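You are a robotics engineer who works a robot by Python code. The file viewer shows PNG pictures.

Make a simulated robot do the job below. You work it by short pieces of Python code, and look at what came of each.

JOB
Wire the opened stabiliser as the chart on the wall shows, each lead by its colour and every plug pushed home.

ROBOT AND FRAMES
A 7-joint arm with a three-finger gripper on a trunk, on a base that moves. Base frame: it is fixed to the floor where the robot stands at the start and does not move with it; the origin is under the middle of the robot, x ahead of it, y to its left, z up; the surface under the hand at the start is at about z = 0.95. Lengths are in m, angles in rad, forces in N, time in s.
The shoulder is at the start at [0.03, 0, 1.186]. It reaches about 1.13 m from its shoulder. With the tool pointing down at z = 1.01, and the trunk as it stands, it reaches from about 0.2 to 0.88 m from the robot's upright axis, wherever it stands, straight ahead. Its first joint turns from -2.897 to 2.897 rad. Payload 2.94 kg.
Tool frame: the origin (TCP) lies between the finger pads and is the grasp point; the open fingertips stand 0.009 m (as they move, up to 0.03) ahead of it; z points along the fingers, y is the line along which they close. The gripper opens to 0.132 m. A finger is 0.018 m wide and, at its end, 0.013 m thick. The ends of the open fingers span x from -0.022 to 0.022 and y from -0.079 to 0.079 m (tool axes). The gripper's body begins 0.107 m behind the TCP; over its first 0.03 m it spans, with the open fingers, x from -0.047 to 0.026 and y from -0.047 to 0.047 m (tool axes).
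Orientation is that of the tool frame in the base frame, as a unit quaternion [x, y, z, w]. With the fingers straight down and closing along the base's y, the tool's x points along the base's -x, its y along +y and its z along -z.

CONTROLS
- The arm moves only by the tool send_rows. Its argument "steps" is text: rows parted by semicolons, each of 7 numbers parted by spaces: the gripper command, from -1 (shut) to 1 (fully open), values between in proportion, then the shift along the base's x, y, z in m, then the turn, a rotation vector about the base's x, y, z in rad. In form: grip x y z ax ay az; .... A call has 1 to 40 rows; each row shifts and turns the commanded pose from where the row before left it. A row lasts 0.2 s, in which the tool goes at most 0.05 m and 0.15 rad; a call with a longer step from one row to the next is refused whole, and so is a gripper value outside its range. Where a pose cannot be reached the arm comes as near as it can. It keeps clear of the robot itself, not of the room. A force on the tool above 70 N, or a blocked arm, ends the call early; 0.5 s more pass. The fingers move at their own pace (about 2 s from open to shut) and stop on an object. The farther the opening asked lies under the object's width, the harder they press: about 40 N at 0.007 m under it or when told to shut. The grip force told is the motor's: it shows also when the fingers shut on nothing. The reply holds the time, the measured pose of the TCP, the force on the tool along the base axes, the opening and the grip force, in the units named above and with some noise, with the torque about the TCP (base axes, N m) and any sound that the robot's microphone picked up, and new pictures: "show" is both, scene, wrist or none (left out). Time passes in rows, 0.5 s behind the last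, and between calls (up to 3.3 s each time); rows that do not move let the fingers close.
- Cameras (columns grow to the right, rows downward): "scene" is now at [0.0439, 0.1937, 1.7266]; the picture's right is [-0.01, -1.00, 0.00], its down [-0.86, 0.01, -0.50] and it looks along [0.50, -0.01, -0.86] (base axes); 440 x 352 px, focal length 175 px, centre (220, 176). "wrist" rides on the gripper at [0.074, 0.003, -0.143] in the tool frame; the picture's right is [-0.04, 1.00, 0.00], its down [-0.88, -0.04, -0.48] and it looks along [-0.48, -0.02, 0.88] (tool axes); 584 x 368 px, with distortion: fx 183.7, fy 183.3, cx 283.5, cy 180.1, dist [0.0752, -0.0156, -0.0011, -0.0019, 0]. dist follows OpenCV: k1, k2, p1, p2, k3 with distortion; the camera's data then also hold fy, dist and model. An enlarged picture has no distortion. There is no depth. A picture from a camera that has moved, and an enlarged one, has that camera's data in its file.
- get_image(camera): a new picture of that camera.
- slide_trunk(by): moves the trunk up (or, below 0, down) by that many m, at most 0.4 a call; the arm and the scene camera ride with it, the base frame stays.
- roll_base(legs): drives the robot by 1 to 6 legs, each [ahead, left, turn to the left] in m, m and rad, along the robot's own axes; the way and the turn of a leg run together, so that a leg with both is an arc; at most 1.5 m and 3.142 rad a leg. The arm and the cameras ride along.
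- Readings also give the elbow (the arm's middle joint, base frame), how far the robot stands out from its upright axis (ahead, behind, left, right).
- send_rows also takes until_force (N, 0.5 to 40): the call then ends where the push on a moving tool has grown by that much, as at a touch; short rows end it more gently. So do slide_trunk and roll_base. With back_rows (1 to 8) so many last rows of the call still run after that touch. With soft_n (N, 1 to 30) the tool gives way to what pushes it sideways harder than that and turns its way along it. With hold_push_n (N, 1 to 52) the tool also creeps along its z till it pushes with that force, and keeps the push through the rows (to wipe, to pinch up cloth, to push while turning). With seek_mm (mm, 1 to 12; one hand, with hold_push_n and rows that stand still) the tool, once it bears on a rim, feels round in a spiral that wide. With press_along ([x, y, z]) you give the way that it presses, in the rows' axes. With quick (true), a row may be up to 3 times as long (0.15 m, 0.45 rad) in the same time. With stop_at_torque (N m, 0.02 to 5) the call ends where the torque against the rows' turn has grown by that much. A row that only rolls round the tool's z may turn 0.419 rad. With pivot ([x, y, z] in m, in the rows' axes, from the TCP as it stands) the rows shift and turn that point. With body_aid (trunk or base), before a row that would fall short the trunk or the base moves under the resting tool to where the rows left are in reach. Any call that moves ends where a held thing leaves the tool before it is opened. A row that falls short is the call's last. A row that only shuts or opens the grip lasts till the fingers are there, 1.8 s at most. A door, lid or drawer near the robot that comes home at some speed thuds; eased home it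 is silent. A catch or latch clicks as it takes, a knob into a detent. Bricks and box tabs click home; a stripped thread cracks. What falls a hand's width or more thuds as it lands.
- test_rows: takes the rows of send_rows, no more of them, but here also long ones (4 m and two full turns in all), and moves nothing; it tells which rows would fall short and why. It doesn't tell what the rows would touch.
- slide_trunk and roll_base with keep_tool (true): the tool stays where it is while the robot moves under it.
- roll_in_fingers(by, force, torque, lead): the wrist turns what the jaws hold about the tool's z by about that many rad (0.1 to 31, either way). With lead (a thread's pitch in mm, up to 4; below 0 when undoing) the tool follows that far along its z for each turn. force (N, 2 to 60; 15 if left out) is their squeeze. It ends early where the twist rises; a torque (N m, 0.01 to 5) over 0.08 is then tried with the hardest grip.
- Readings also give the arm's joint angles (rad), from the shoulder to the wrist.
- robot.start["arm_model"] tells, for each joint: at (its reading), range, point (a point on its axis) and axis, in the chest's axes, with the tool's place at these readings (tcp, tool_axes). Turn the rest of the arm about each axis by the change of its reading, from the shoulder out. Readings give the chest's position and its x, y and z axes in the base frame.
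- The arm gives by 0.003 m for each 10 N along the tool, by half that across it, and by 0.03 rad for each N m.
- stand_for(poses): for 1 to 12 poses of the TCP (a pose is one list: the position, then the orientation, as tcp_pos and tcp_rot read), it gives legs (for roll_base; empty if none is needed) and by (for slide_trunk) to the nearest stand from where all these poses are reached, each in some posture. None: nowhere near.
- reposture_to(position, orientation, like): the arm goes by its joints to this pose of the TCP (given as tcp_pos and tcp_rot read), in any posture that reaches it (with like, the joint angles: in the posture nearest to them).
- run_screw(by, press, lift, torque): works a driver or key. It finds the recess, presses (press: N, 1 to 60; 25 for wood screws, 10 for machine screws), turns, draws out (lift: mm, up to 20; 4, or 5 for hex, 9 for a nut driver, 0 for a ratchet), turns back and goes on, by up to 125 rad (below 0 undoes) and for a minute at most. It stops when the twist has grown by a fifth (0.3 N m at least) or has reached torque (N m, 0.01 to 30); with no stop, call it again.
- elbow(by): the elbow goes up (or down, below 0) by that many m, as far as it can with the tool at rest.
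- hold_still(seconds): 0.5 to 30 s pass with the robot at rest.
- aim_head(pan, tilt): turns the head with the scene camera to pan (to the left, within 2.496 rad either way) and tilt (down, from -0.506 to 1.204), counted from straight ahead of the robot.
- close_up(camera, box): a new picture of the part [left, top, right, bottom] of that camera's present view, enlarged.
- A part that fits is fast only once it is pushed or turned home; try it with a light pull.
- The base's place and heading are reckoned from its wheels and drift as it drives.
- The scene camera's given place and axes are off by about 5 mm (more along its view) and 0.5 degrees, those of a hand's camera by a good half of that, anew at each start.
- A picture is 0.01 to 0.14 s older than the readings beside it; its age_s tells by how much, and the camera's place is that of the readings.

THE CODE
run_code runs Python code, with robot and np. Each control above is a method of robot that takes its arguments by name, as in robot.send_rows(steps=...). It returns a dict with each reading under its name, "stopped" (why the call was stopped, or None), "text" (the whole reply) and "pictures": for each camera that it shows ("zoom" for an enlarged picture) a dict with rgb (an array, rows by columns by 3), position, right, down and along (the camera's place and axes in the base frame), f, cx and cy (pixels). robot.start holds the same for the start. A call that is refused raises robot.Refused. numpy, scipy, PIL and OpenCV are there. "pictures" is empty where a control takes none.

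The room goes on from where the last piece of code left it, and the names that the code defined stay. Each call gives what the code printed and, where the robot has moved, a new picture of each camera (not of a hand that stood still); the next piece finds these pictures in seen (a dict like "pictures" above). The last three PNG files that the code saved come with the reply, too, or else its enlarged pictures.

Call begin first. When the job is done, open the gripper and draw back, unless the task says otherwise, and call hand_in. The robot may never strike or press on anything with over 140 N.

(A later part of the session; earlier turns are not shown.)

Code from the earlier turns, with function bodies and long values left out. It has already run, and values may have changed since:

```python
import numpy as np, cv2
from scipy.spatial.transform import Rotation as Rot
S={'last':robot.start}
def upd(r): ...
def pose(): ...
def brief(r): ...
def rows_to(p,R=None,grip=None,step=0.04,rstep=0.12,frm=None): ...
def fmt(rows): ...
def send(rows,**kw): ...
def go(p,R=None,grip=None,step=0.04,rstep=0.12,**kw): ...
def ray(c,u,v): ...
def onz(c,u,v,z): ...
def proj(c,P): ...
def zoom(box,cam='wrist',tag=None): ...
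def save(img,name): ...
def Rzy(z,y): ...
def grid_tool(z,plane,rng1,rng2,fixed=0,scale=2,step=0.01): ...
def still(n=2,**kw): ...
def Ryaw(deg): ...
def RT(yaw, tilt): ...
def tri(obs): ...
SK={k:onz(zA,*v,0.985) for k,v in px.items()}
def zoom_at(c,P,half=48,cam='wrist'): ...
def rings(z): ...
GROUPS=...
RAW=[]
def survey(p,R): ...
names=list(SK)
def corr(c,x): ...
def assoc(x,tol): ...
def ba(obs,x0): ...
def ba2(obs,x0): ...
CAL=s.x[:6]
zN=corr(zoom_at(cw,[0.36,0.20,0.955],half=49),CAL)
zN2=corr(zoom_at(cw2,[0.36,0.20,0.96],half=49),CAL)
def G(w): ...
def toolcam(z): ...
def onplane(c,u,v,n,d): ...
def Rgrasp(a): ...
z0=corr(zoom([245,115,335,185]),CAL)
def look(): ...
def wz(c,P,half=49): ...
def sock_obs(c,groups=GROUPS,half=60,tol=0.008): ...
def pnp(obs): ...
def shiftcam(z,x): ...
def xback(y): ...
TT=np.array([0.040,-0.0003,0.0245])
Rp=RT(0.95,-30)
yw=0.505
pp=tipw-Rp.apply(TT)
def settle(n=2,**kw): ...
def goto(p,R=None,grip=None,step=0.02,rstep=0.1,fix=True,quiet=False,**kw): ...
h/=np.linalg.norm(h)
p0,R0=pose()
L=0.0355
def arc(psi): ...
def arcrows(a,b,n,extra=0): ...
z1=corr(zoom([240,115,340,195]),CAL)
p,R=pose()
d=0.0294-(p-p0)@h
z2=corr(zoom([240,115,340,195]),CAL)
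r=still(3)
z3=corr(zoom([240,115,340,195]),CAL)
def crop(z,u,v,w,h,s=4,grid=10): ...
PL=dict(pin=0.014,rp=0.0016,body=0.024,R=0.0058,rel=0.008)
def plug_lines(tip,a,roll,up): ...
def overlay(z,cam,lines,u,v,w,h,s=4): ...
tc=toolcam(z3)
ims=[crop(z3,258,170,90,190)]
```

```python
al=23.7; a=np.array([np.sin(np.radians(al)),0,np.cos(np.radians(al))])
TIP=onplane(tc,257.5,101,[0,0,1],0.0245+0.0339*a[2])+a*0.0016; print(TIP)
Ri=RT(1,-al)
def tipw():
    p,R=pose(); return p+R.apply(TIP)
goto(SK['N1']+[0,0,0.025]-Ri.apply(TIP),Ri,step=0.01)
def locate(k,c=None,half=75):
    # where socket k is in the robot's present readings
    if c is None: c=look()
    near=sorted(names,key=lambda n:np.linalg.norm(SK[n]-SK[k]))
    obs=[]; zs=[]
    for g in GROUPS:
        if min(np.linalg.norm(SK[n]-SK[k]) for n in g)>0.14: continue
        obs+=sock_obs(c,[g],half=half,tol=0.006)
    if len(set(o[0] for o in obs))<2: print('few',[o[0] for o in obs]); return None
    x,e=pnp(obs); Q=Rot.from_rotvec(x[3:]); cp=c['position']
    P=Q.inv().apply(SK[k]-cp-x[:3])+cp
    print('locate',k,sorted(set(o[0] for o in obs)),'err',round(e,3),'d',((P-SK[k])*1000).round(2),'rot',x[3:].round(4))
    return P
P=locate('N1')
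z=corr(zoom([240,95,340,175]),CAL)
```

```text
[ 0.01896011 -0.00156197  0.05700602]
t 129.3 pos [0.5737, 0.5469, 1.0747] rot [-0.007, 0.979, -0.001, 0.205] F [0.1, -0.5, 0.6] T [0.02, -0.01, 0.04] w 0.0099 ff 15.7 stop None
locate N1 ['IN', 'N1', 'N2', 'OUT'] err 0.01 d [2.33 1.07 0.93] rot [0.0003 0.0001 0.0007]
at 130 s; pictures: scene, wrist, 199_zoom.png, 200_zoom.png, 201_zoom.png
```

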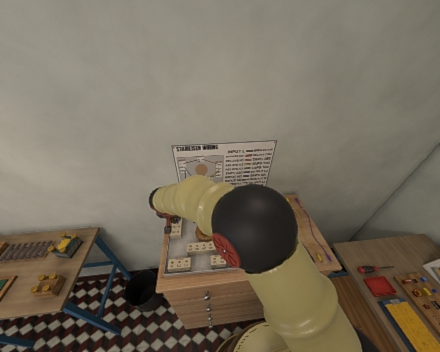

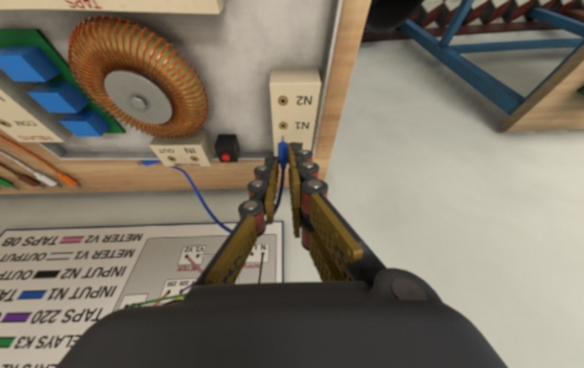

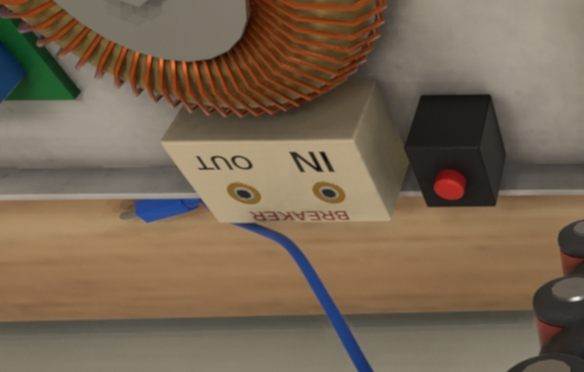

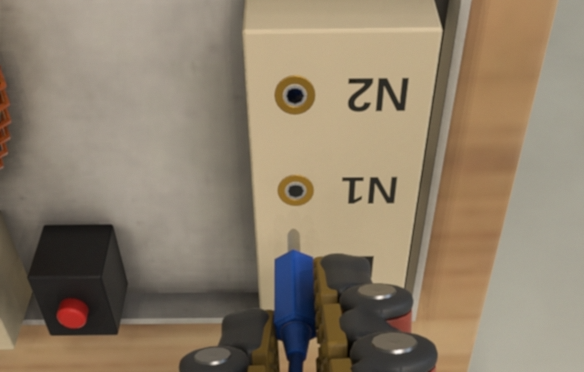

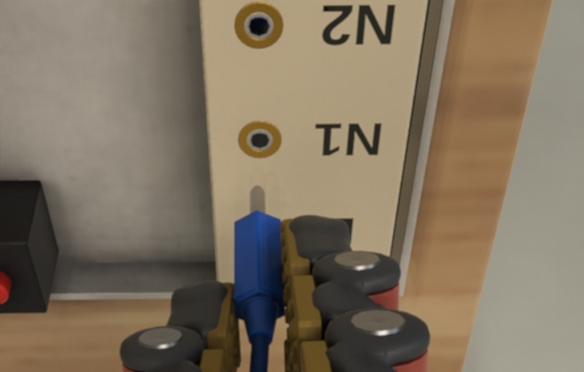

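```python
def nudge(d,n=1,hold=3,**kw):
    d=np.array(d,float)
    return send([[S['grip'],*(d/n),0,0,0]]*n+[[S['grip'],0,0,0,0,0,0]]*hold,**kw)
def tip_to(T,tol=0.0003,it=4):
    for i in range(it):
        d=T-tipw()
        if np.linalg.norm(d[:2])<tol and abs(d[2])<0.001: break
        nudge(d,n=int(np.ceil(np.linalg.norm(d)/0.005)))
        print('  tip err',((tipw()-T)*1000).round(2))
tip_to(P+[0,0,0.004])
P=locate('N1'); print((tipw()-P)*1000, pose()[1].apply(a))
z=corr(zoom([250,110,320,165]),CAL)
q=proj(z,[tipw(),P,tipw()-[0,0,tipw()[2]-P[2]]]); print(q)
save(crop(z,q[0,0],q[0,1]+20,160,160),'a.png')
```

```text
tip err [-0.67 -0.2  -1.35]
  tip err [-0.77  2.4   0.95]
  tip err [ 0.03 -1.2  -1.35]
  tip err [ 0.03 -0.3   1.65]
locate N1 ['IN', 'N2'] err 0.001 d [ 0.72 -0.59  0.84] rot [-0.0001  0.      0.0008]
[1.53680997 1.36847617 5.74614847] [-7.81049560e-04 -4.83631499e-03 -9.99988000e-01]
[[278.54922211 189.22817868]
 [269.63110628 158.72975908]
 [278.36531505 166.26423771]]
at 135 s; pictures: scene, wrist, a.png
```

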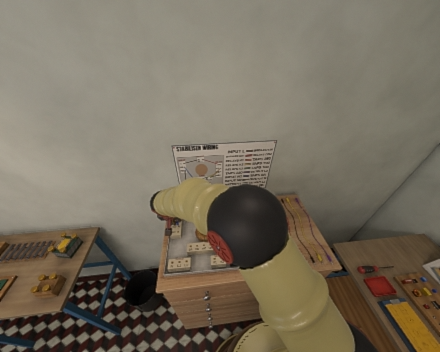

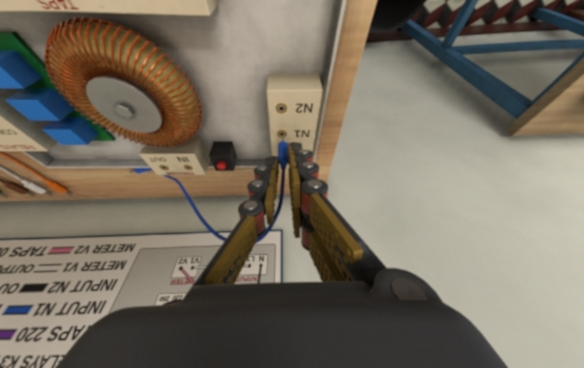

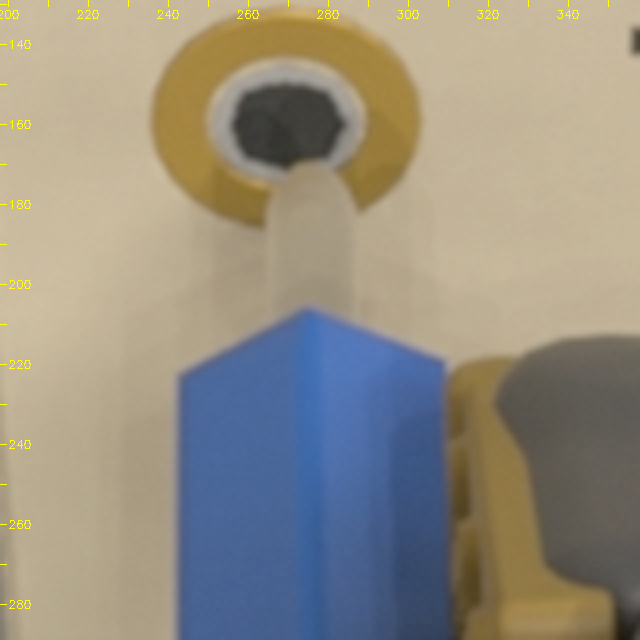

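```python
z4=corr(zoom([240,115,340,195]),CAL)
print(proj(z4,tipw()),proj(toolcam(z3),TIP),proj(toolcam(z4),TIP), z4['position'],z['position'],pose()[0])
print({k:z[k] for k in('f','cx','cy')},z['rgb'].shape)
save(np.hstack([crop(z3,258,170,90,190),crop(z4,258,170,90,190)]),'a.png')
print(S['last']['text'])
```

```text
[[259.5787101  106.54561993]] [[257.46453435  96.51226969]] [[259.5787101  106.54561993]] [0.45146442 0.5490986  1.15560707] [0.45146442 0.5490986  1.15560707] [0.5753 0.5485 1.0564]
{'f': 1256.2, 'cx': 281.5, 'cy': 475.0} (372, 584, 3)
time_s: 134.7
tcp_pos: [0.5753, 0.5485, 1.0564]
tcp_rot: [-0.007, 0.979, -0.001, 0.205]
ft_force: [0.0, 1.0, -0.3]
mean force: [0.39, 0.27, -0.2]
ft_torque: [-0.02, 0.0, 0.01]
grip_width: 0.0099
finger_force: 15.9
joint angles: [-0.635, 0.166, 0.559, 1.567, -0.464, 0.553, 0.977]
elbow: [0.1919, 0.3466, 1.5467]
joints allow a turn about the tool's z of: [2.094, -4.014]
trunk travel left (down, up): [-0.25, 0.29]
robot x, y, heading: [-0.0155, 0.2204, -0.003]
stands out: [0.619, 0.274, 0.399, 0.27]
chest position: [-0.0106, 0.2207, 1.1847]
chest axes: [[1.0, -0.0039, -0.004], [0.0039, 1.0, -0.0033], [0.004, 0.0033, 1.0]]
head pan, tilt: [-0.101, 0.7]
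at 135 s; pictures: a.png
```

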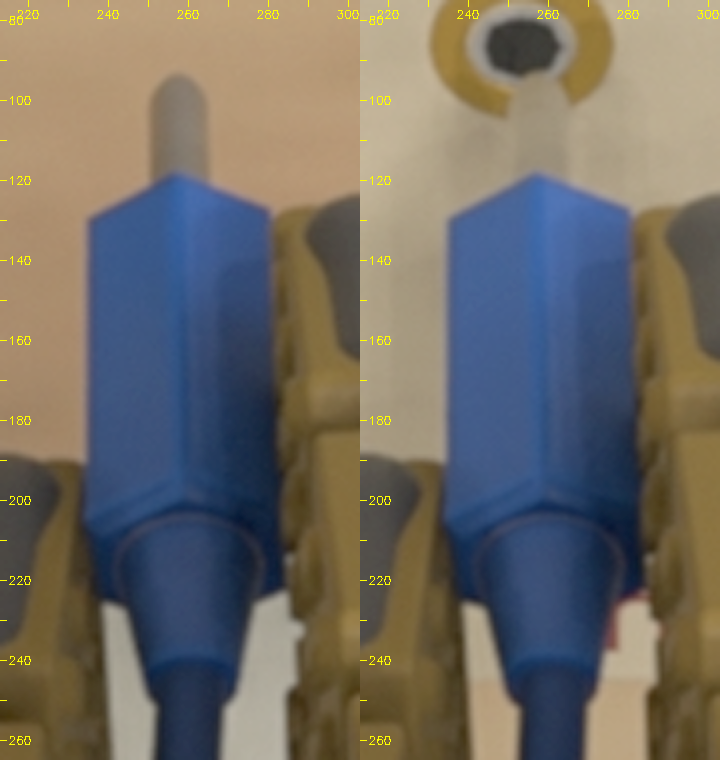

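```python
def camR(c):
    M=np.stack([c['right'],c['down'],c['along']],1); return Rot.from_matrix(M)
L_=[]
for zz_ in [corr(v[0],CAL) for v in RAW]+[zN,zN2,z0,z1,z2,z3,z4]:
    t=toolcam(zz_); L_.append(np.r_[t['position'],camR(t).as_rotvec()]); print((t['position']*1000).round(1),camR(t).as_rotvec().round(4))
print(np.mean(L_,0))
```

```text
[  71.3    2.3 -139.7] [-0.379  -0.4058  1.5707]
[  72.     3.3 -139.3] [-0.3819 -0.401   1.5693]
[  74.6    2.8 -140.2] [-0.3825 -0.404   1.5694]
[  74.7    2.8 -139.7] [-0.3775 -0.4075  1.5691]
[  73.     4.6 -139.8] [-0.3798 -0.4064  1.5721]
[  73.3    3.5 -139.7] [-0.3827 -0.4038  1.5727]
[  73.5    2.1 -140.9] [-0.3813 -0.4038  1.5729]
[  72.2    3.1 -140.9] [-0.3819 -0.4032  1.5716]
[  73.4    1.9 -139.8] [-0.3803 -0.403   1.5725]
[  72.6    2.8 -139.2] [-0.3813 -0.4011  1.5707]
[  74.     4.  -139.6] [-0.3787 -0.4029  1.5721]
[  71.7    2.7 -139.8] [-0.3784 -0.4039  1.5692]
[  73.6    1.8 -140.6] [-0.3786 -0.3995  1.5716]
[ 0.07306515  0.00289656 -0.13993899 -0.3802913  -0.40353609  1.57108716]
at 135 s; pictures: none, as the robot has not moved
```

```python
MOUNT=np.mean(L_,0); MR=Rot.from_rotvec(MOUNT[3:]); MP=MOUNT[:3]
def truecam(c=None,groups=None,half=70,k=None):
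    # camera pose in the frame of the socket map
    if c is None: c=look()
    obs=[]
    for g in (groups or GROUPS):
        if k is not None and min(np.linalg.norm(SK[n]-SK[k]) for n in g)>0.16: continue
        obs+=sock_obs(c,[g],half=half,tol=0.007)
    n=len(set(o[0] for o in obs))
    if n<2: return None,c,n
    x,e=pnp(obs); return shiftcam(c,x),c,n
def toolpose(c):
    R=camR(c)*MR.inv(); return c['position']-R.apply(MP),R
nudge([0,0,0.015],n=3)
prev=None
for d in ([0,0,0],[0.001,0,0],[0.001,0,0],[-0.001,0,0],[-0.001,0,0],[0,0.001,0],[0,0.001,0],[0,-0.001,0],[0,-0.001,0],[0,0,-0.003],[0,0,-0.003],[0,0,0.006]):
    nudge(d)
    ct,c,n=truecam(k='N1'); p,R=toolpose(ct); t=p+R.apply(TIP); p2,R2=toolpose(c)
    print(d,n,'true',((t-SK['N1'])*1000).round(2),'camdata',((p2+R2.apply(TIP)-SK['N1'])*1000).round(2),'read',((tipw()-SK['N1'])*1000).round(2))
save(np.zeros((8,8,3)),'n.png')
```

```text
[0, 0, 0] 4 true [ 0.54  0.3  20.02] camdata [ 3.24  1.26 20.88] read [ 2.96  0.98 21.48]
[0.001, 0, 0] 4 true [ 1.7   0.44 19.92] camdata [ 4.87  0.94 20.87] read [ 3.96  0.48 20.88]
[0.001, 0, 0] 4 true [ 1.65  0.45 19.93] camdata [ 4.87  0.93 20.77] read [ 3.86  0.48 20.88]
[-0.001, 0, 0] 4 true [ 1.65  0.45 19.94] camdata [ 4.87  0.93 20.77] read [ 3.86  0.48 20.88]
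[-0.001, 0, 0] 4 true [ 0.79  0.82 19.95] camdata [ 2.86  0.71 21.02] read [ 2.66  0.78 20.38]
[0, 0.001, 0] 4 true [ 0.91  2.06 20.03] camdata [ 3.28  1.87 20.24] read [ 2.56  2.78 20.98]
[0, 0.001, 0] 4 true [ 1.13  3.25 19.97] camdata [ 2.84  3.78 21.63] read [ 2.96  2.88 20.68]
[0, -0.001, 0] 4 true [ 1.04  1.5  20.01] camdata [ 3.03  1.8  20.48] read [ 3.16  2.08 21.18]
[0, -0.001, 0] 4 true [ 0.92  0.78 20.19] camdata [ 3.28  1.18 22.02] read [ 3.36  1.48 21.28]
[0, 0, -0.003] 4 true [ 0.53  0.17 16.63] camdata [ 2.59  0.4  18.2 ] read [ 1.66 -0.12 17.18]
[0, 0, -0.003] 4 true [ 0.74  0.57 14.1 ] camdata [ 2.58  0.74 14.69] read [ 2.16  0.38 15.28]
[0, 0, 0.006] 4 true [ 0.72 -0.19 20.13] camdata [ 2.35  0.57 21.49] read [ 2.66  0.08 21.18]
at 153 s; pictures: scene, wrist, n.png
```

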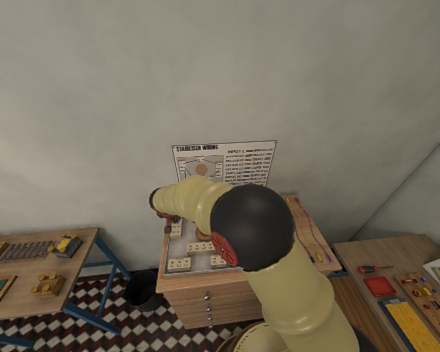

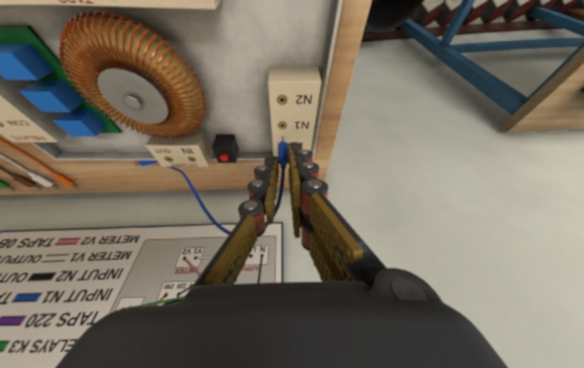

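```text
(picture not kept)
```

```python
def toolcam(z):
    c=dict(z); c['position']=MP.copy(); M=MR.as_matrix(); c['right'],c['down'],c['along']=M.T; return c
tc=toolcam(z3)
TIP=onplane(tc,257.5,101,[0,0,1],0.0245+0.0339*a[2])+a*0.0016; print(TIP)
def truetip(k):
    ct,c,n=truecam(k=k)
    if ct is None: return None
    p,R=toolpose(ct); t=p+R.apply(TIP); print('  true tip',n,((t-SK[k])*1000).round(2),'axis',R.apply(a).round(3)); return t
t=truetip('N1')
nudge(SK['N1']+[0,0,0.008]-t,n=3); t=truetip('N1')
nudge(SK['N1']+[0,0,0.003]-t,n=2); t=truetip('N1')
zs_=[corr(zoom([250,110,320,165]),CAL)]
for i in range(5):
    r=send([[S['grip'],0,0,-0.001,0,0,0]]*3,until_force=6); st=r['stopped']; tx=r['text']; r=still(3); print(st,r['mean force'],r['tcp_pos'],[l for l in tx.split('\n') if 'sound' in l or 'click' in l])
    zs_.append(corr(zoom([250,110,320,165]),CAL))
    if st: break
t=truetip('N1')
save(np.hstack([crop(z,275,200,140,200,2) for z in zs_]),'a.png')
```

```text
[ 0.02017396 -0.00113865  0.05700602]
  true tip 4 [-0.44  0.24 19.66] axis [-0.002 -0.004 -1.   ]
  true tip 3 [-0.17  0.5   8.75] axis [-0.002 -0.005 -1.   ]
  true tip 2 [0.06 0.93 2.16] axis [-0.001 -0.005 -1.   ]
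None [0.07, -0.07, 0.09] [0.576, 0.5481, 1.0511] []
None [0.61, 0.05, 1.4] [0.5766, 0.5478, 1.0487] []
None [1.06, -0.93, 3.4] [0.5771, 0.548, 1.0448] []
None [1.24, -0.91, 3.11] [0.5762, 0.5475, 1.0419] []
None [0.44, 0.36, 6.28] [0.5753, 0.5484, 1.0427] []
  true tip 2 [ 0.71  0.01 -9.95] axis [ 0.001 -0.003 -1.   ]
at 165 s; pictures: scene, wrist, a.png
```

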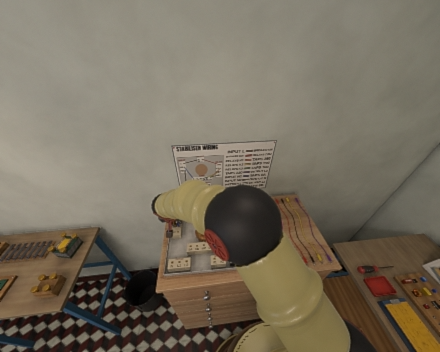

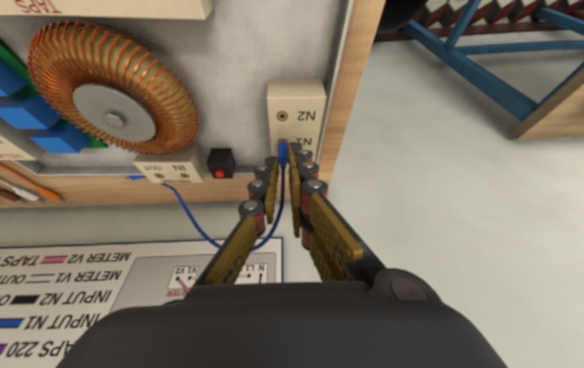

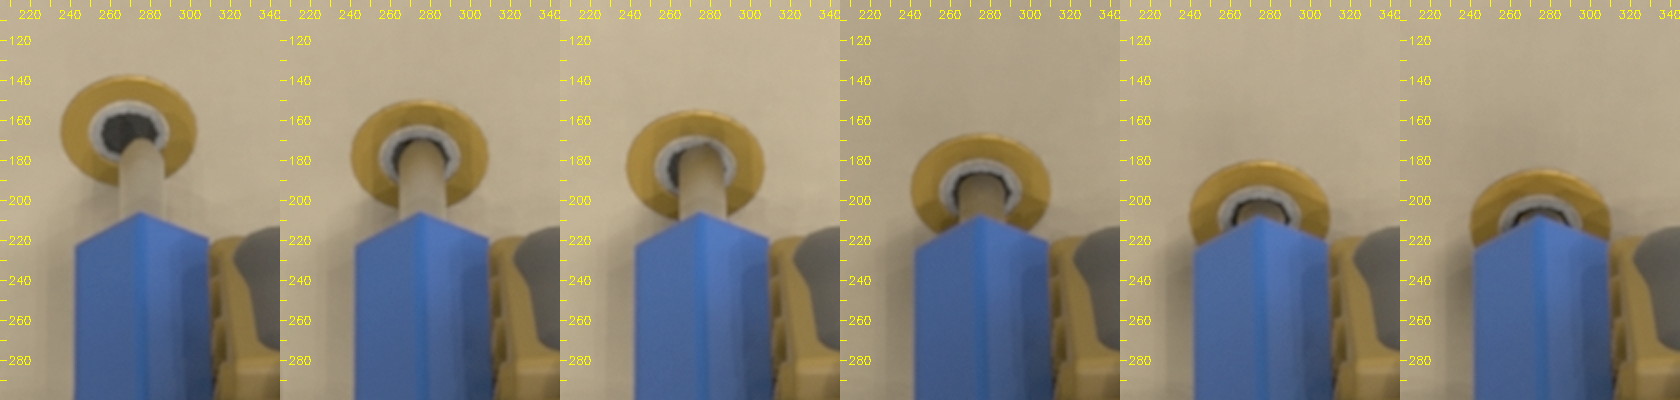

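```python
KEYS0=set(S['last'].keys())
def extra(r):
    return [l for l in r['text'].split('\n') if any(w in l.lower() for w in ('sound','click','thud','heard','microph','left the','slip'))]
zs_=[]
for i in range(6):
    r=send([[S['grip'],0,0,-0.001,0,0,0]]*2,until_force=12); st=r['stopped']; e=extra(r); r=still(3); print(st,r['mean force'],r['tcp_pos'],r['grip_width'],e,extra(r))
    zs_.append(corr(zoom([250,110,320,165]),CAL))
    if st or r['mean force'][2]>17: break
t=truetip('N1')
save(np.hstack([crop(z,275,230,140,260,2) for z in zs_]),'a.png')
```

```text
None [-0.2, -0.3, 8.16] [0.5768, 0.5482, 1.0405] 0.0099 [] []
None [0.25, -1.97, 7.91] [0.5765, 0.5473, 1.0382] 0.0099 ['heard: snap'] []
None [0.19, -2.08, 9.28] [0.5767, 0.5479, 1.036] 0.0099 [] []
None [-0.23, -2.6, 11.88] [0.5768, 0.548, 1.036] 0.0099 [] []
None [0.87, -3.75, 14.79] [0.5766, 0.5482, 1.0359] 0.0099 [] []
None [-0.24, -4.14, 18.82] [0.5771, 0.5483, 1.0357] 0.0099 [] []
at 174 s; pictures: scene, wrist, a.png
```

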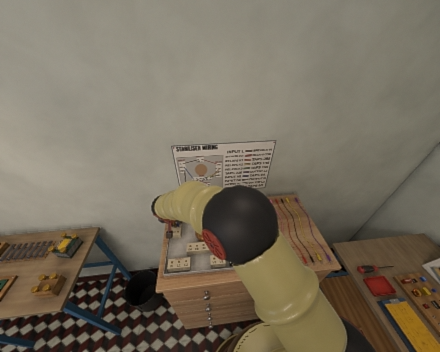

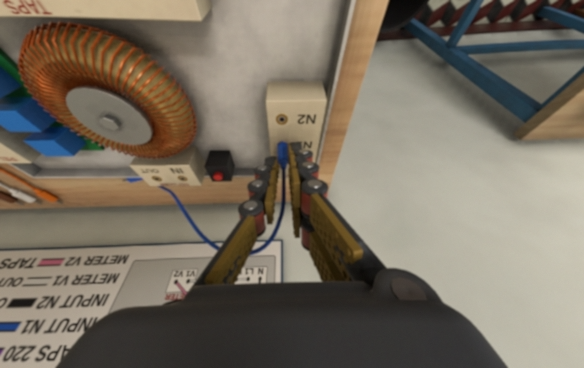

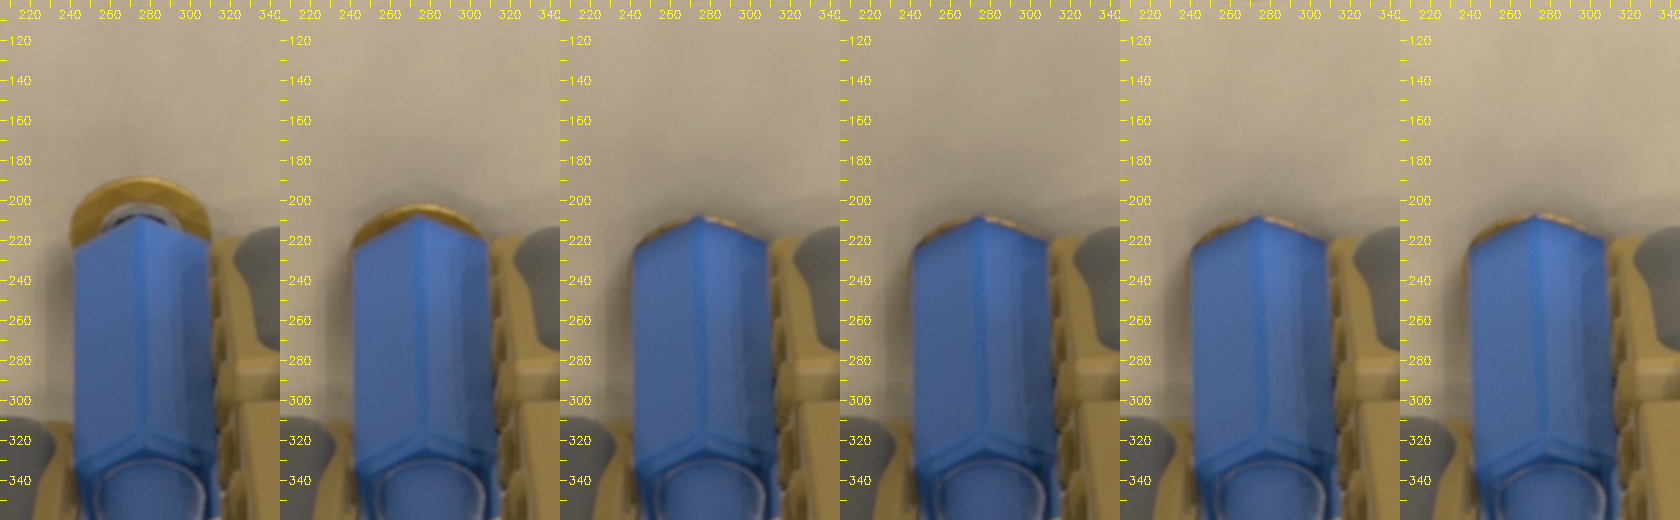

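```python
r=nudge([0,0,0.005],n=3); print(r['mean force'],r['tcp_pos'])
while r['mean force'][2]>3:
    r=nudge([0,0,0.0015]); print(r['mean force'],r['tcp_pos'])
r=send([[G(0.018),0,0,0,0,0,0]]*2); brief(r)
zA_=corr(zoom([240,115,340,195]),CAL)
r=send([[S['grip'],0,0,0.005,0,0,0]]*6+[[S['grip'],0,0,0.015,0,0,0]]*5); brief(r);print(extra(r))
goto([0.62,0.38,1.13],RT(0,0))
c=look(); z=wz(c,[0.66,0.40,0.97],110)
```

```text
[0.22, -0.64, 9.51] [0.5779, 0.5477, 1.036]
[2.04, -1.23, 6.97] [0.5778, 0.5478, 1.036]
[3.24, 0.53, 3.23] [0.5777, 0.5476, 1.036]
[4.32, -0.16, 0.8] [0.5776, 0.5476, 1.036]
t 179.3 pos [0.5772, 0.547, 1.0363] rot [-0.007, 0.979, -0.001, 0.206] F [-0.1, 0.9, 0.1] T [0.0, -0.01, 0.03] w 0.0184 ff 0.0 stop None
t 182.0 pos [0.576, 0.5473, 1.1421] rot [-0.008, 0.979, -0.001, 0.206] F [0.6, -0.6, 0.2] T [0.0, 0.01, -0.01] w 0.0184 ff 0.2 stop None
[]
t 185.4 pos [0.6203, 0.3801, 1.1298] rot [-0.001, 1.0, -0.001, 0.0] F [-0.7, 0.5, 1.5] T [-0.03, 0.03, 0.03] w 0.0184 ff 0.1 stop None
at 186 s; pictures: scene, wrist, 321_zoom.png, 326_zoom.png
```

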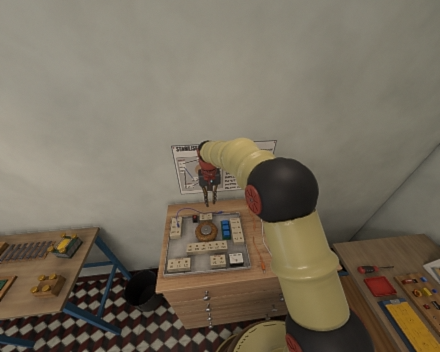

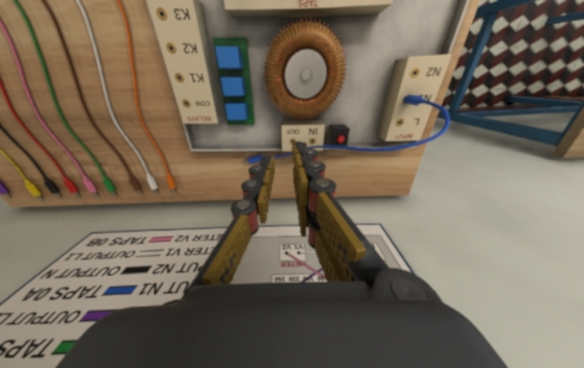

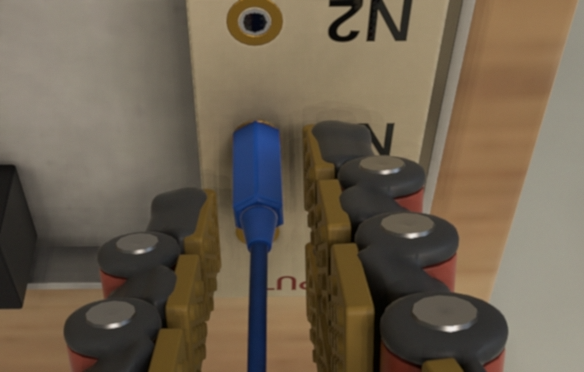

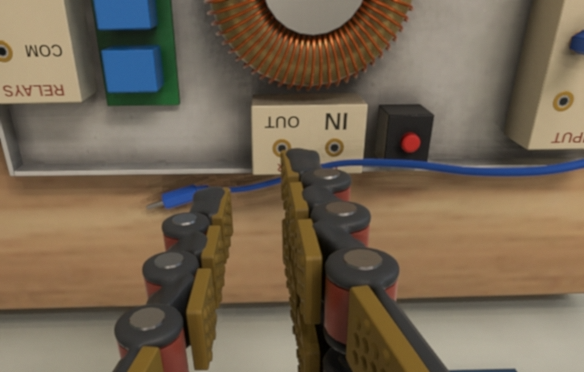

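```python
def view(p,R,P,half=40,**kw):
    goto(p,R,fix=False,quiet=True,**kw); c=look(); z=wz(c,P,half); return z
def side(*zs,s=1):
    ims=[]
    for z in zs:
        H,W=z['rgb'].shape[:2]; ims.append(crop(z,W/2,H/2,W,H,s,grid=20 if s>1 else 25))
    return np.hstack(ims) if s==1 else np.vstack(ims)
Pg=np.array([0.68,0.33,0.955])
va=view([0.665,0.39,1.07],RT(45,0),Pg)
vb=view([0.68,0.36,1.04],RT(90,0),Pg)
save(side(va,vb),'a.png')
```

```text
at 191 s; pictures: scene, wrist, a.png
```

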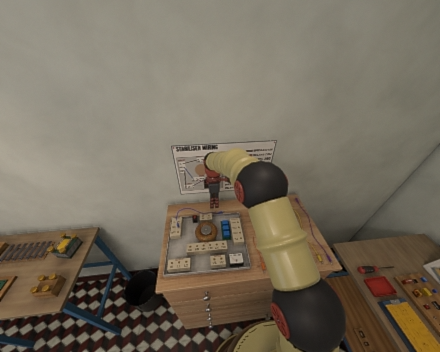

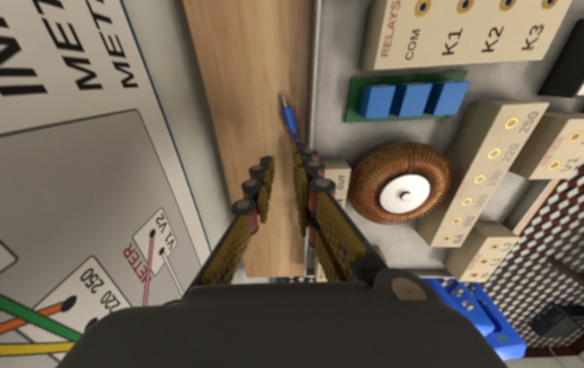

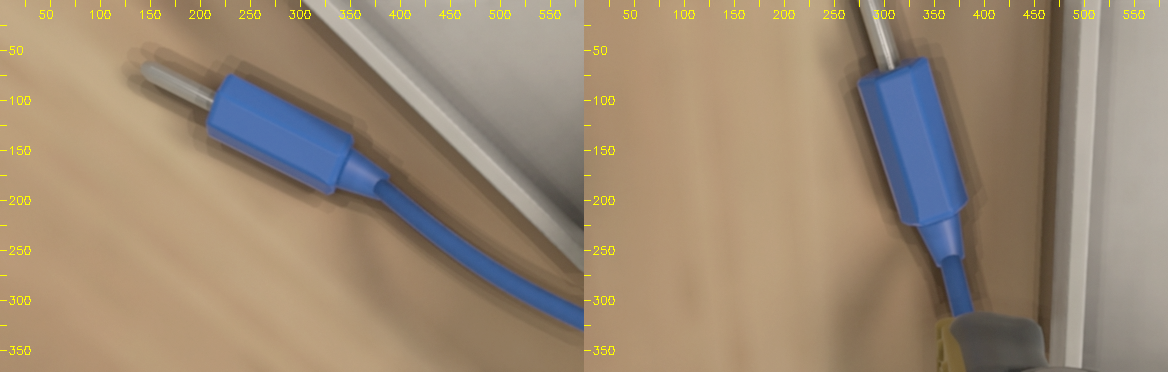

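```python
for n,(ua,ub) in dict(rel=((383,184),(368,262)),rear=((340,163),(350,211)),front=((219,103),(308,72))).items():
    print(n,tri([(va,ua),(vb,ub)]).round(4),onz(va,*ua,0.955).round(4),onz(vb,*ub,0.955).round(4))
print('tip',onz(va,141,68,0.955))
print('wall foot',onz(vb,466,200,0.95),onz(vb,462,330,0.95),'top',onz(vb,492,200,0.975))
```

```text
rel [0.6678 0.3426 0.9563] [0.668  0.3425 0.955 ] [0.6678 0.343  0.955 ]
rear [0.6706 0.3346 0.9544] [0.6704 0.3346 0.955 ] [0.6707 0.3345 0.955 ]
front [0.6768 0.3128 0.9555] [0.6769 0.3128 0.955 ] [0.6768 0.3129 0.955 ]
tip [0.68142883 0.29950108 0.955     ]
wall foot [0.65115824 0.33468069 0.95      ] [0.65138699 0.35693653 0.95      ] top [0.65033646 0.32931748 0.975     ]
at 191 s; pictures: none, as the robot has not moved
```

```python
def cmask(img,col):
    hsv=cv2.cvtColor(img,cv2.COLOR_RGB2HSV).astype(int);H,Sa,V=hsv[...,0],hsv[...,1],hsv[...,2]
    m={'blue':(H>104)&(H<120)&(Sa>110),'purple':(H>=126)&(H<148)&(Sa>100),'green':(H>55)&(H<80)&(Sa>110)&(V>50),
       'pink':(H>=156)&(H<175)&(Sa>70)&(V>80),'red':((H>=175)|(H<3))&(Sa>160),'orange':(H>=8)&(H<16)&(Sa>190),
       'yellow':(H>=21)&(H<30)&(Sa>190)&(V>110),'white':(Sa<45)&(V>150),'black':(V<55)&(Sa<110),'brown':(H>=4)&(H<13)&(Sa>120)&(Sa<200)&(V<130)}[col]
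    return m.astype(np.uint8)
def carve(zs,col,box,step=0.002,need=None):
    g=np.stack(np.meshgrid(*[np.arange(box[i][0],box[i][1],step) for i in range(3)],indexing='ij'),-1).reshape(-1,3)
    cnt=np.zeros(len(g),int)
    for z in zs:
        m=cv2.dilate(cmask(z['rgb'],col),np.ones((2,2),np.uint8)); q=np.floor(proj(z,g)).astype(int); H,W=m.shape
        ok=(q[:,0]>=0)&(q[:,0]<W)&(q[:,1]>=0)&(q[:,1]<H); cnt[ok]+=m[q[ok,1],q[ok,0]]
    return g[cnt>=(need or len(zs))]
Pg=np.array([0.65,0.42,1.0])
v1=view([0.67,0.50,1.14],RT(60,0),Pg,100)
v2=view([0.67,0.42,1.14],RT(0,-8),Pg,100)
pts=carve([v1,v2],'blue',[(0.6,0.72),(0.3,0.58),(0.95,1.12)])
for y in np.arange(0.33,0.56,0.02):
    m=abs(pts[:,1]-y)<0.003
    if m.any(): print(round(y,2),pts[m].mean(0).round(4),pts[m].std(0).round(4))
save(side(v1,v2),'a.png')
```

```text
0.33 [0.6714 0.33   0.9619] [0.0027 0.0016 0.0087]
0.35 [0.6675 0.3501 0.9583] [0.0016 0.0016 0.0087]
0.37 [0.6618 0.3701 0.9693] [0.0014 0.0016 0.0073]
0.39 [0.6523 0.3901 0.9815] [0.0014 0.0016 0.0076]
0.41 [0.6414 0.41   0.9947] [0.0013 0.0016 0.0069]
0.43 [0.632  0.43   1.0128] [0.0013 0.0018 0.007 ]
0.45 [0.6253 0.4503 1.0375] [0.0011 0.0016 0.0083]
0.47 [0.6215 0.4704 1.0603] [0.001  0.0017 0.0068]
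0.49 [0.617 0.49  1.075] [0.001  0.0016 0.0066]
0.51 [0.6109 0.509  1.0797] [0.001  0.0014 0.0042]
at 197 s; pictures: scene, wrist, a.png
```

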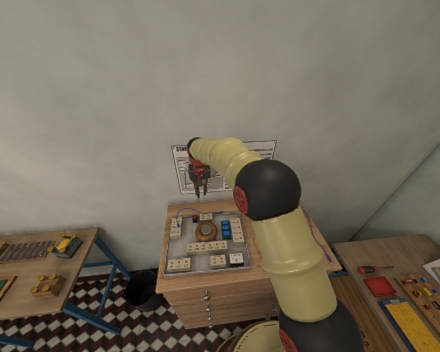

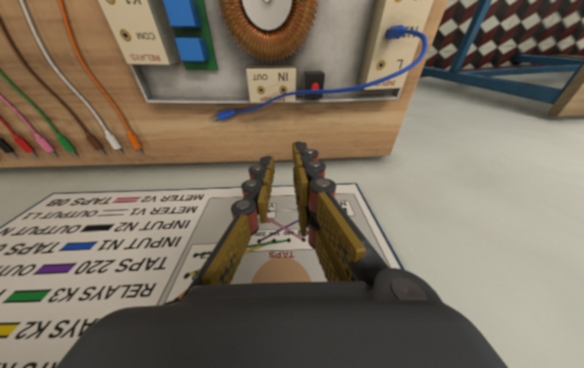

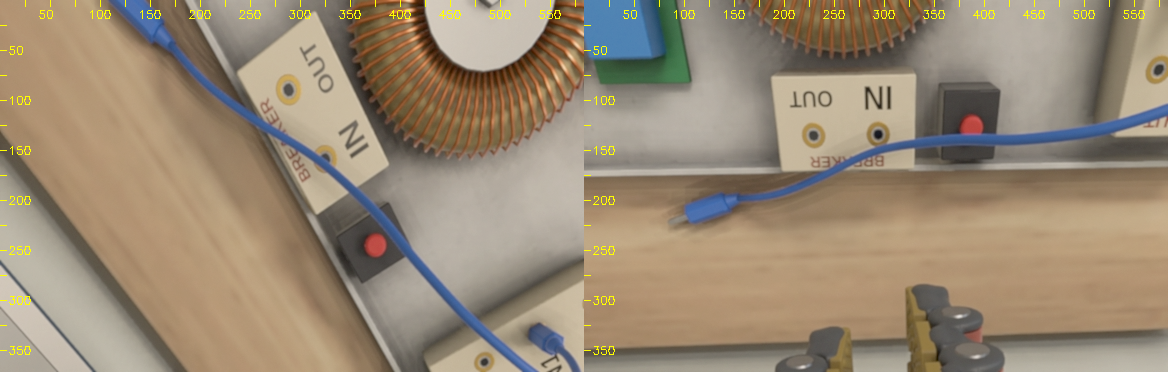

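```python
R90=RT(90,0)
goto([0.642,0.405,1.10],R90,grip=G(0.026),fix=False)
goto([0.642,0.405,1.0235],R90,step=0.006,until_force=3,fix=False)
za=corr(zoom([190,70,390,230]),CAL)
goto([0.690,0.400,1.0235],R90,step=0.005,until_force=3,fix=False)
goto([0.695,0.390,0.990],R90,step=0.005,until_force=3,fix=False)
zb=corr(zoom([190,70,390,230]),CAL)
save(side(za,zb),'a.png')
```

```text
t 201.2 pos [0.6399, 0.4059, 1.1007] rot [-0.707, 0.707, 0.0, -0.001] F [0.6, 0.3, 0.0] T [-0.02, -0.01, -0.06] w 0.0261 ff 0.1 stop None
t 205.5 pos [0.6438, 0.404, 1.0241] rot [-0.706, 0.708, 0.0, -0.001] F [0.1, 0.1, 0.8] T [-0.01, 0.0, 0.0] w 0.0261 ff 0.1 stop None
t 208.7 pos [0.689, 0.4003, 1.0229] rot [-0.706, 0.708, 0.0, -0.001] F [0.1, 0.3, -1.0] T [0.01, -0.01, 0.01] w 0.0261 ff 0.0 stop None
t 211.2 pos [0.6975, 0.3899, 0.9906] rot [0.709, -0.705, 0.001, -0.004] F [-0.4, -0.7, 0.5] T [-0.01, 0.0, 0.03] w 0.0261 ff 0.0 stop None
at 211 s; pictures: scene, wrist, a.png
```

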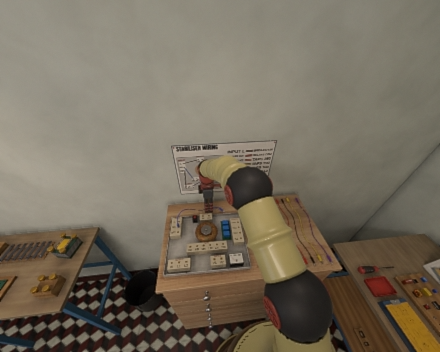

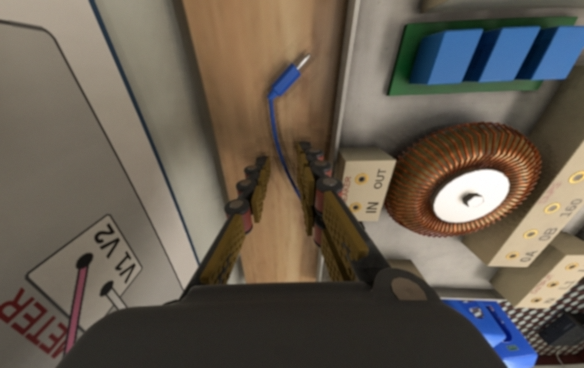

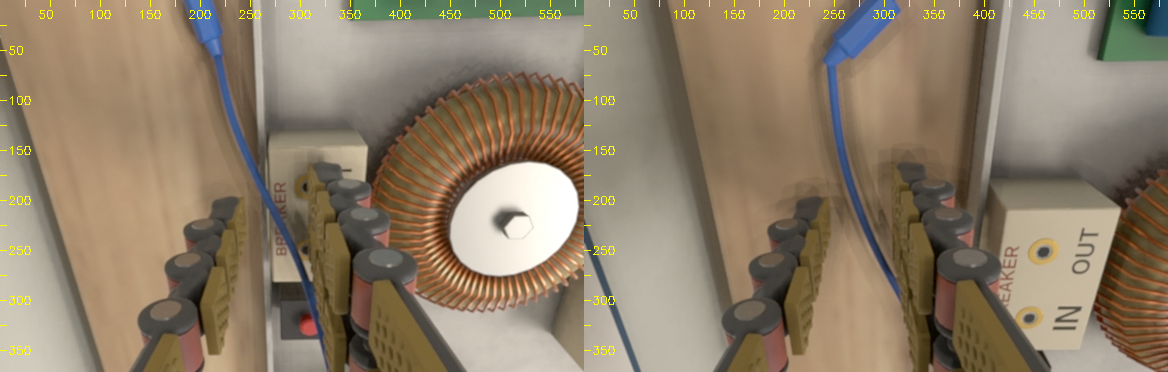

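```python
goto([0.690,0.385,0.992],R90,step=0.005,fix=False)
goto([0.690,0.36,1.05],R90,step=0.008,fix=False)
Pg=np.array([0.685,0.315,0.955])
vb=view([0.69,0.335,1.05],RT(70,0),Pg,49)
save(side(vb),'a.png')
```

```text
t 212.4 pos [0.6879, 0.3847, 0.9917] rot [-0.706, 0.708, -0.001, -0.003] F [-0.2, -0.3, 1.2] T [0.01, 0.02, 0.01] w 0.0261 ff 0.1 stop None
t 214.6 pos [0.6904, 0.3596, 1.05] rot [-0.707, 0.708, -0.002, 0.004] F [-0.3, 0.2, -0.1] T [-0.02, -0.02, 0.0] w 0.0261 ff 0.1 stop None
at 216 s; pictures: scene, wrist, a.png
```

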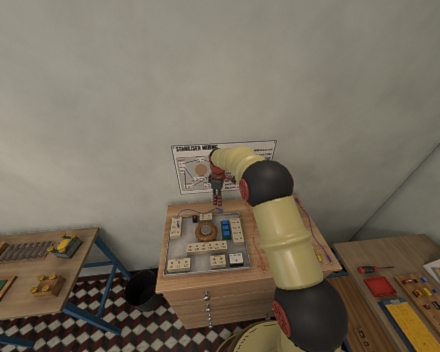

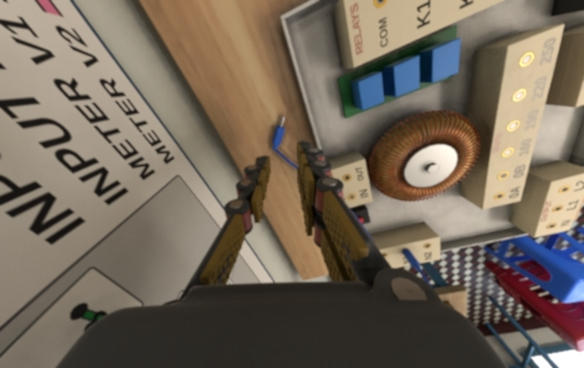

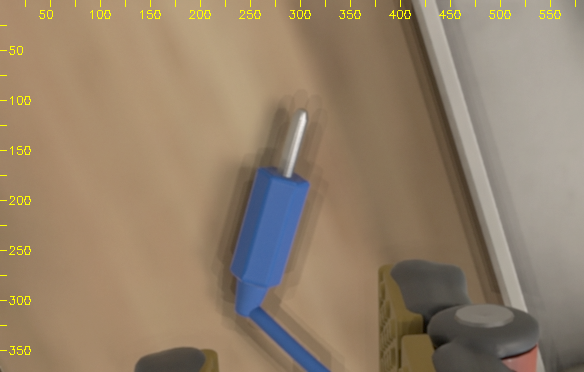

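```python
def truez(z):
    # same picture, for use together with toolpose()
    return z
def grasp_pose(tip,back,zc=0.955):
    a=tip-back; a[2]=0; a/=np.linalg.norm(a); Rg=Rgrasp(a)
    pg=tip-Rg.apply([0.0412,-0.0006,0]); pg[2]=zc+0.0245
    return pg,Rg,a
tip=onz(vb,303,110,0.955); back=onz(vb,247,309,0.955); print(tip,back,np.linalg.norm(tip-back))
pg,Rg,ag=grasp_pose(tip,back); print(pg,ag,np.degrees(np.arctan2(-ag[1],-ag[0])))
for xy in ([0.022+0.013,0.022],[-0.022,0.022]): print((pg+Rg.apply([*xy,0])).round(4))
goto(pg+ag*0.013+[0,0,0.025],Rg,grip=G(0.019),step=0.01)
goto(pg+ag*0.013+[0,0,0.002],Rg,step=0.004,until_force=3,fix=False)
za=corr(zoom([235,100,335,190]),CAL)
r=nudge(-ag*0.013,n=6); brief(r)
zb=corr(zoom([235,100,335,190]),CAL)
save(side(za,zb),'a.png')
```

```text
[0.67700832 0.30204632 0.955     ] [0.70436683 0.33672112 0.955     ] 0.04416820514845932
[0.70205724 0.33476254 0.9795    ] [-0.61941652 -0.78506253  0.        ] 51.726461685765265
[0.6631 0.3209 0.9795]
[0.6984 0.3657 0.9795]
t 218.7 pos [0.6939, 0.3248, 1.004] rot [-0.437, 0.899, -0.002, -0.001] F [-1.1, 0.8, 0.5] T [0.0, -0.02, 0.0] w 0.0191 ff 0.1 stop None
t 220.8 pos [0.695, 0.3247, 0.9825] rot [-0.433, 0.901, 0.003, 0.0] F [0.1, -0.7, 0.1] T [0.01, 0.0, -0.03] w 0.0191 ff 0.1 stop stopped in row 6: the force on the tool changed by as much as was asked; the commanded pose now lies on the row's line, as far along as the tool got
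t 222.6 pos [0.7029, 0.3356, 0.9827] rot [-0.433, 0.901, 0.003, 0.0] F [-0.1, -0.1, 0.3] T [0.01, -0.02, 0.0] w 0.0191 ff 0.1 stop None
at 223 s; pictures: scene, wrist, a.png
```

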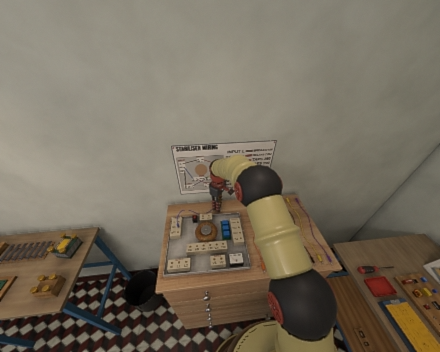

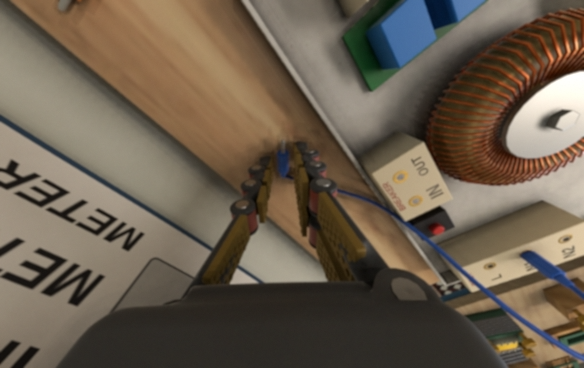

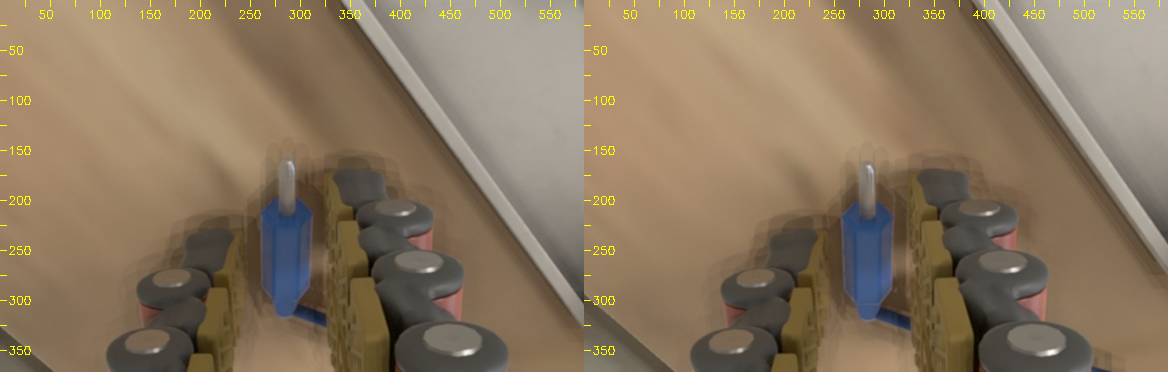

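```python
r=nudge([0,0,0.012],n=3)
p,R=pose()
goto(p,Rg*Rot.from_euler('y',-9,degrees=True),fix=False)
c=look()
zb=corr(zoom([235,100,335,190]),CAL)
save(side(zb,s=2),'a.png')
```

```text
t 225.1 pos [0.7028, 0.335, 0.9939] rot [-0.435, 0.897, 0.031, 0.069] F [0.3, -0.4, 0.0] T [0.01, -0.03, 0.01] w 0.0191 ff 0.1 stop None
at 226 s; pictures: scene, wrist, a.png
```

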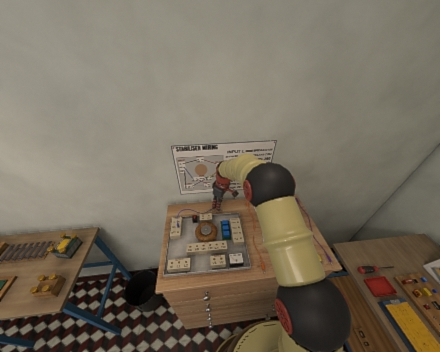

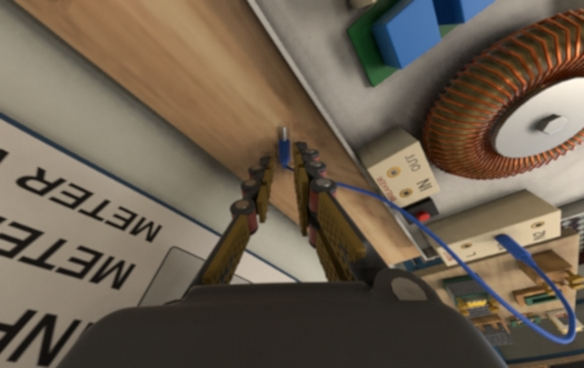

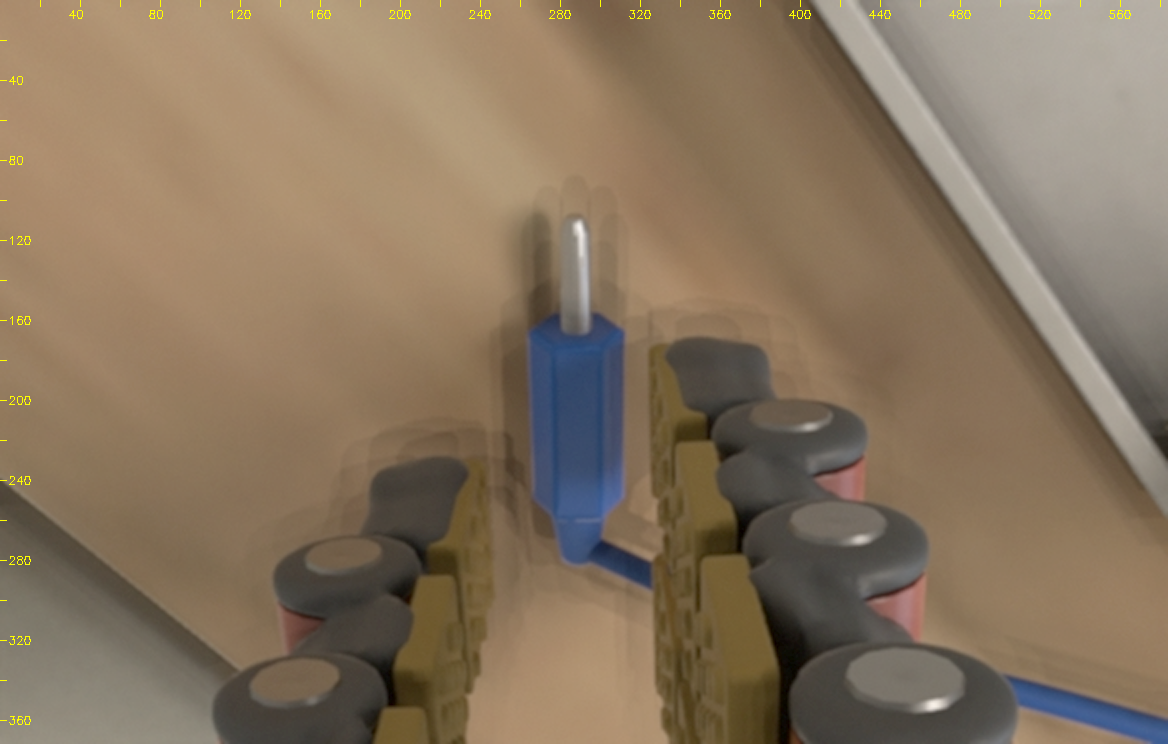

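```python
print('first grasp tip',onplane(toolcam(z0),247,43,[0,0,1],0.0245),'single corner',onplane(toolcam(z0),222,217,[0,0,1],0.029),'pair corner',onplane(toolcam(z0),286,147,[0,0,1],0.029))
pc,Rc=toolpose(zb)
tip=onz(zb,287.5,107,0.9555); back=onz(zb,290,279,0.9555); ag=(tip-back)/np.linalg.norm(tip-back); print(np.linalg.norm(tip-back), Rc.inv().apply(ag))
pinch=tip-ag*0.035
d=pinch-(pc+Rc.apply([0.0062,-0.0009,0.0262])); print(d)
r=nudge([d[0],d[1],d[2]+0.004],n=4); brief(r)
r=send([[S['grip'],0,0,-0.001,0,0,0]]*8,until_force=2.5); brief(r)
r=still(3); print(r['mean force'])
za=corr(zoom([235,100,335,190]),CAL)
save(side(za),'a.png')
```

```text
first grasp tip [ 0.03999682 -0.00091352  0.0245    ] single corner [ 0.00833684 -0.00690724  0.029     ] pair corner [0.02100498 0.00507496 0.029     ]
0.04548810336226861 [ 0.98805413  0.02266787 -0.15243096]
[ 0.00351257  0.00621015 -0.01112855]
t 227.0 pos [0.7054, 0.3416, 0.9872] rot [-0.435, 0.897, 0.031, 0.069] F [-0.4, 0.2, 0.2] T [0.02, 0.01, -0.01] w 0.0191 ff 0.0 stop None
t 229.2 pos [0.7077, 0.3422, 0.9821] rot [-0.435, 0.897, 0.031, 0.068] F [-0.1, -0.3, 0.8] T [-0.01, -0.04, 0.02] w 0.0191 ff 0.1 stop stopped in row 8: the force on the tool changed by as much as was asked; the commanded pose now lies on the row's line, as far along as the tool got
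[0.18, -0.16, 0.2]
at 230 s; pictures: scene, wrist, a.png
```

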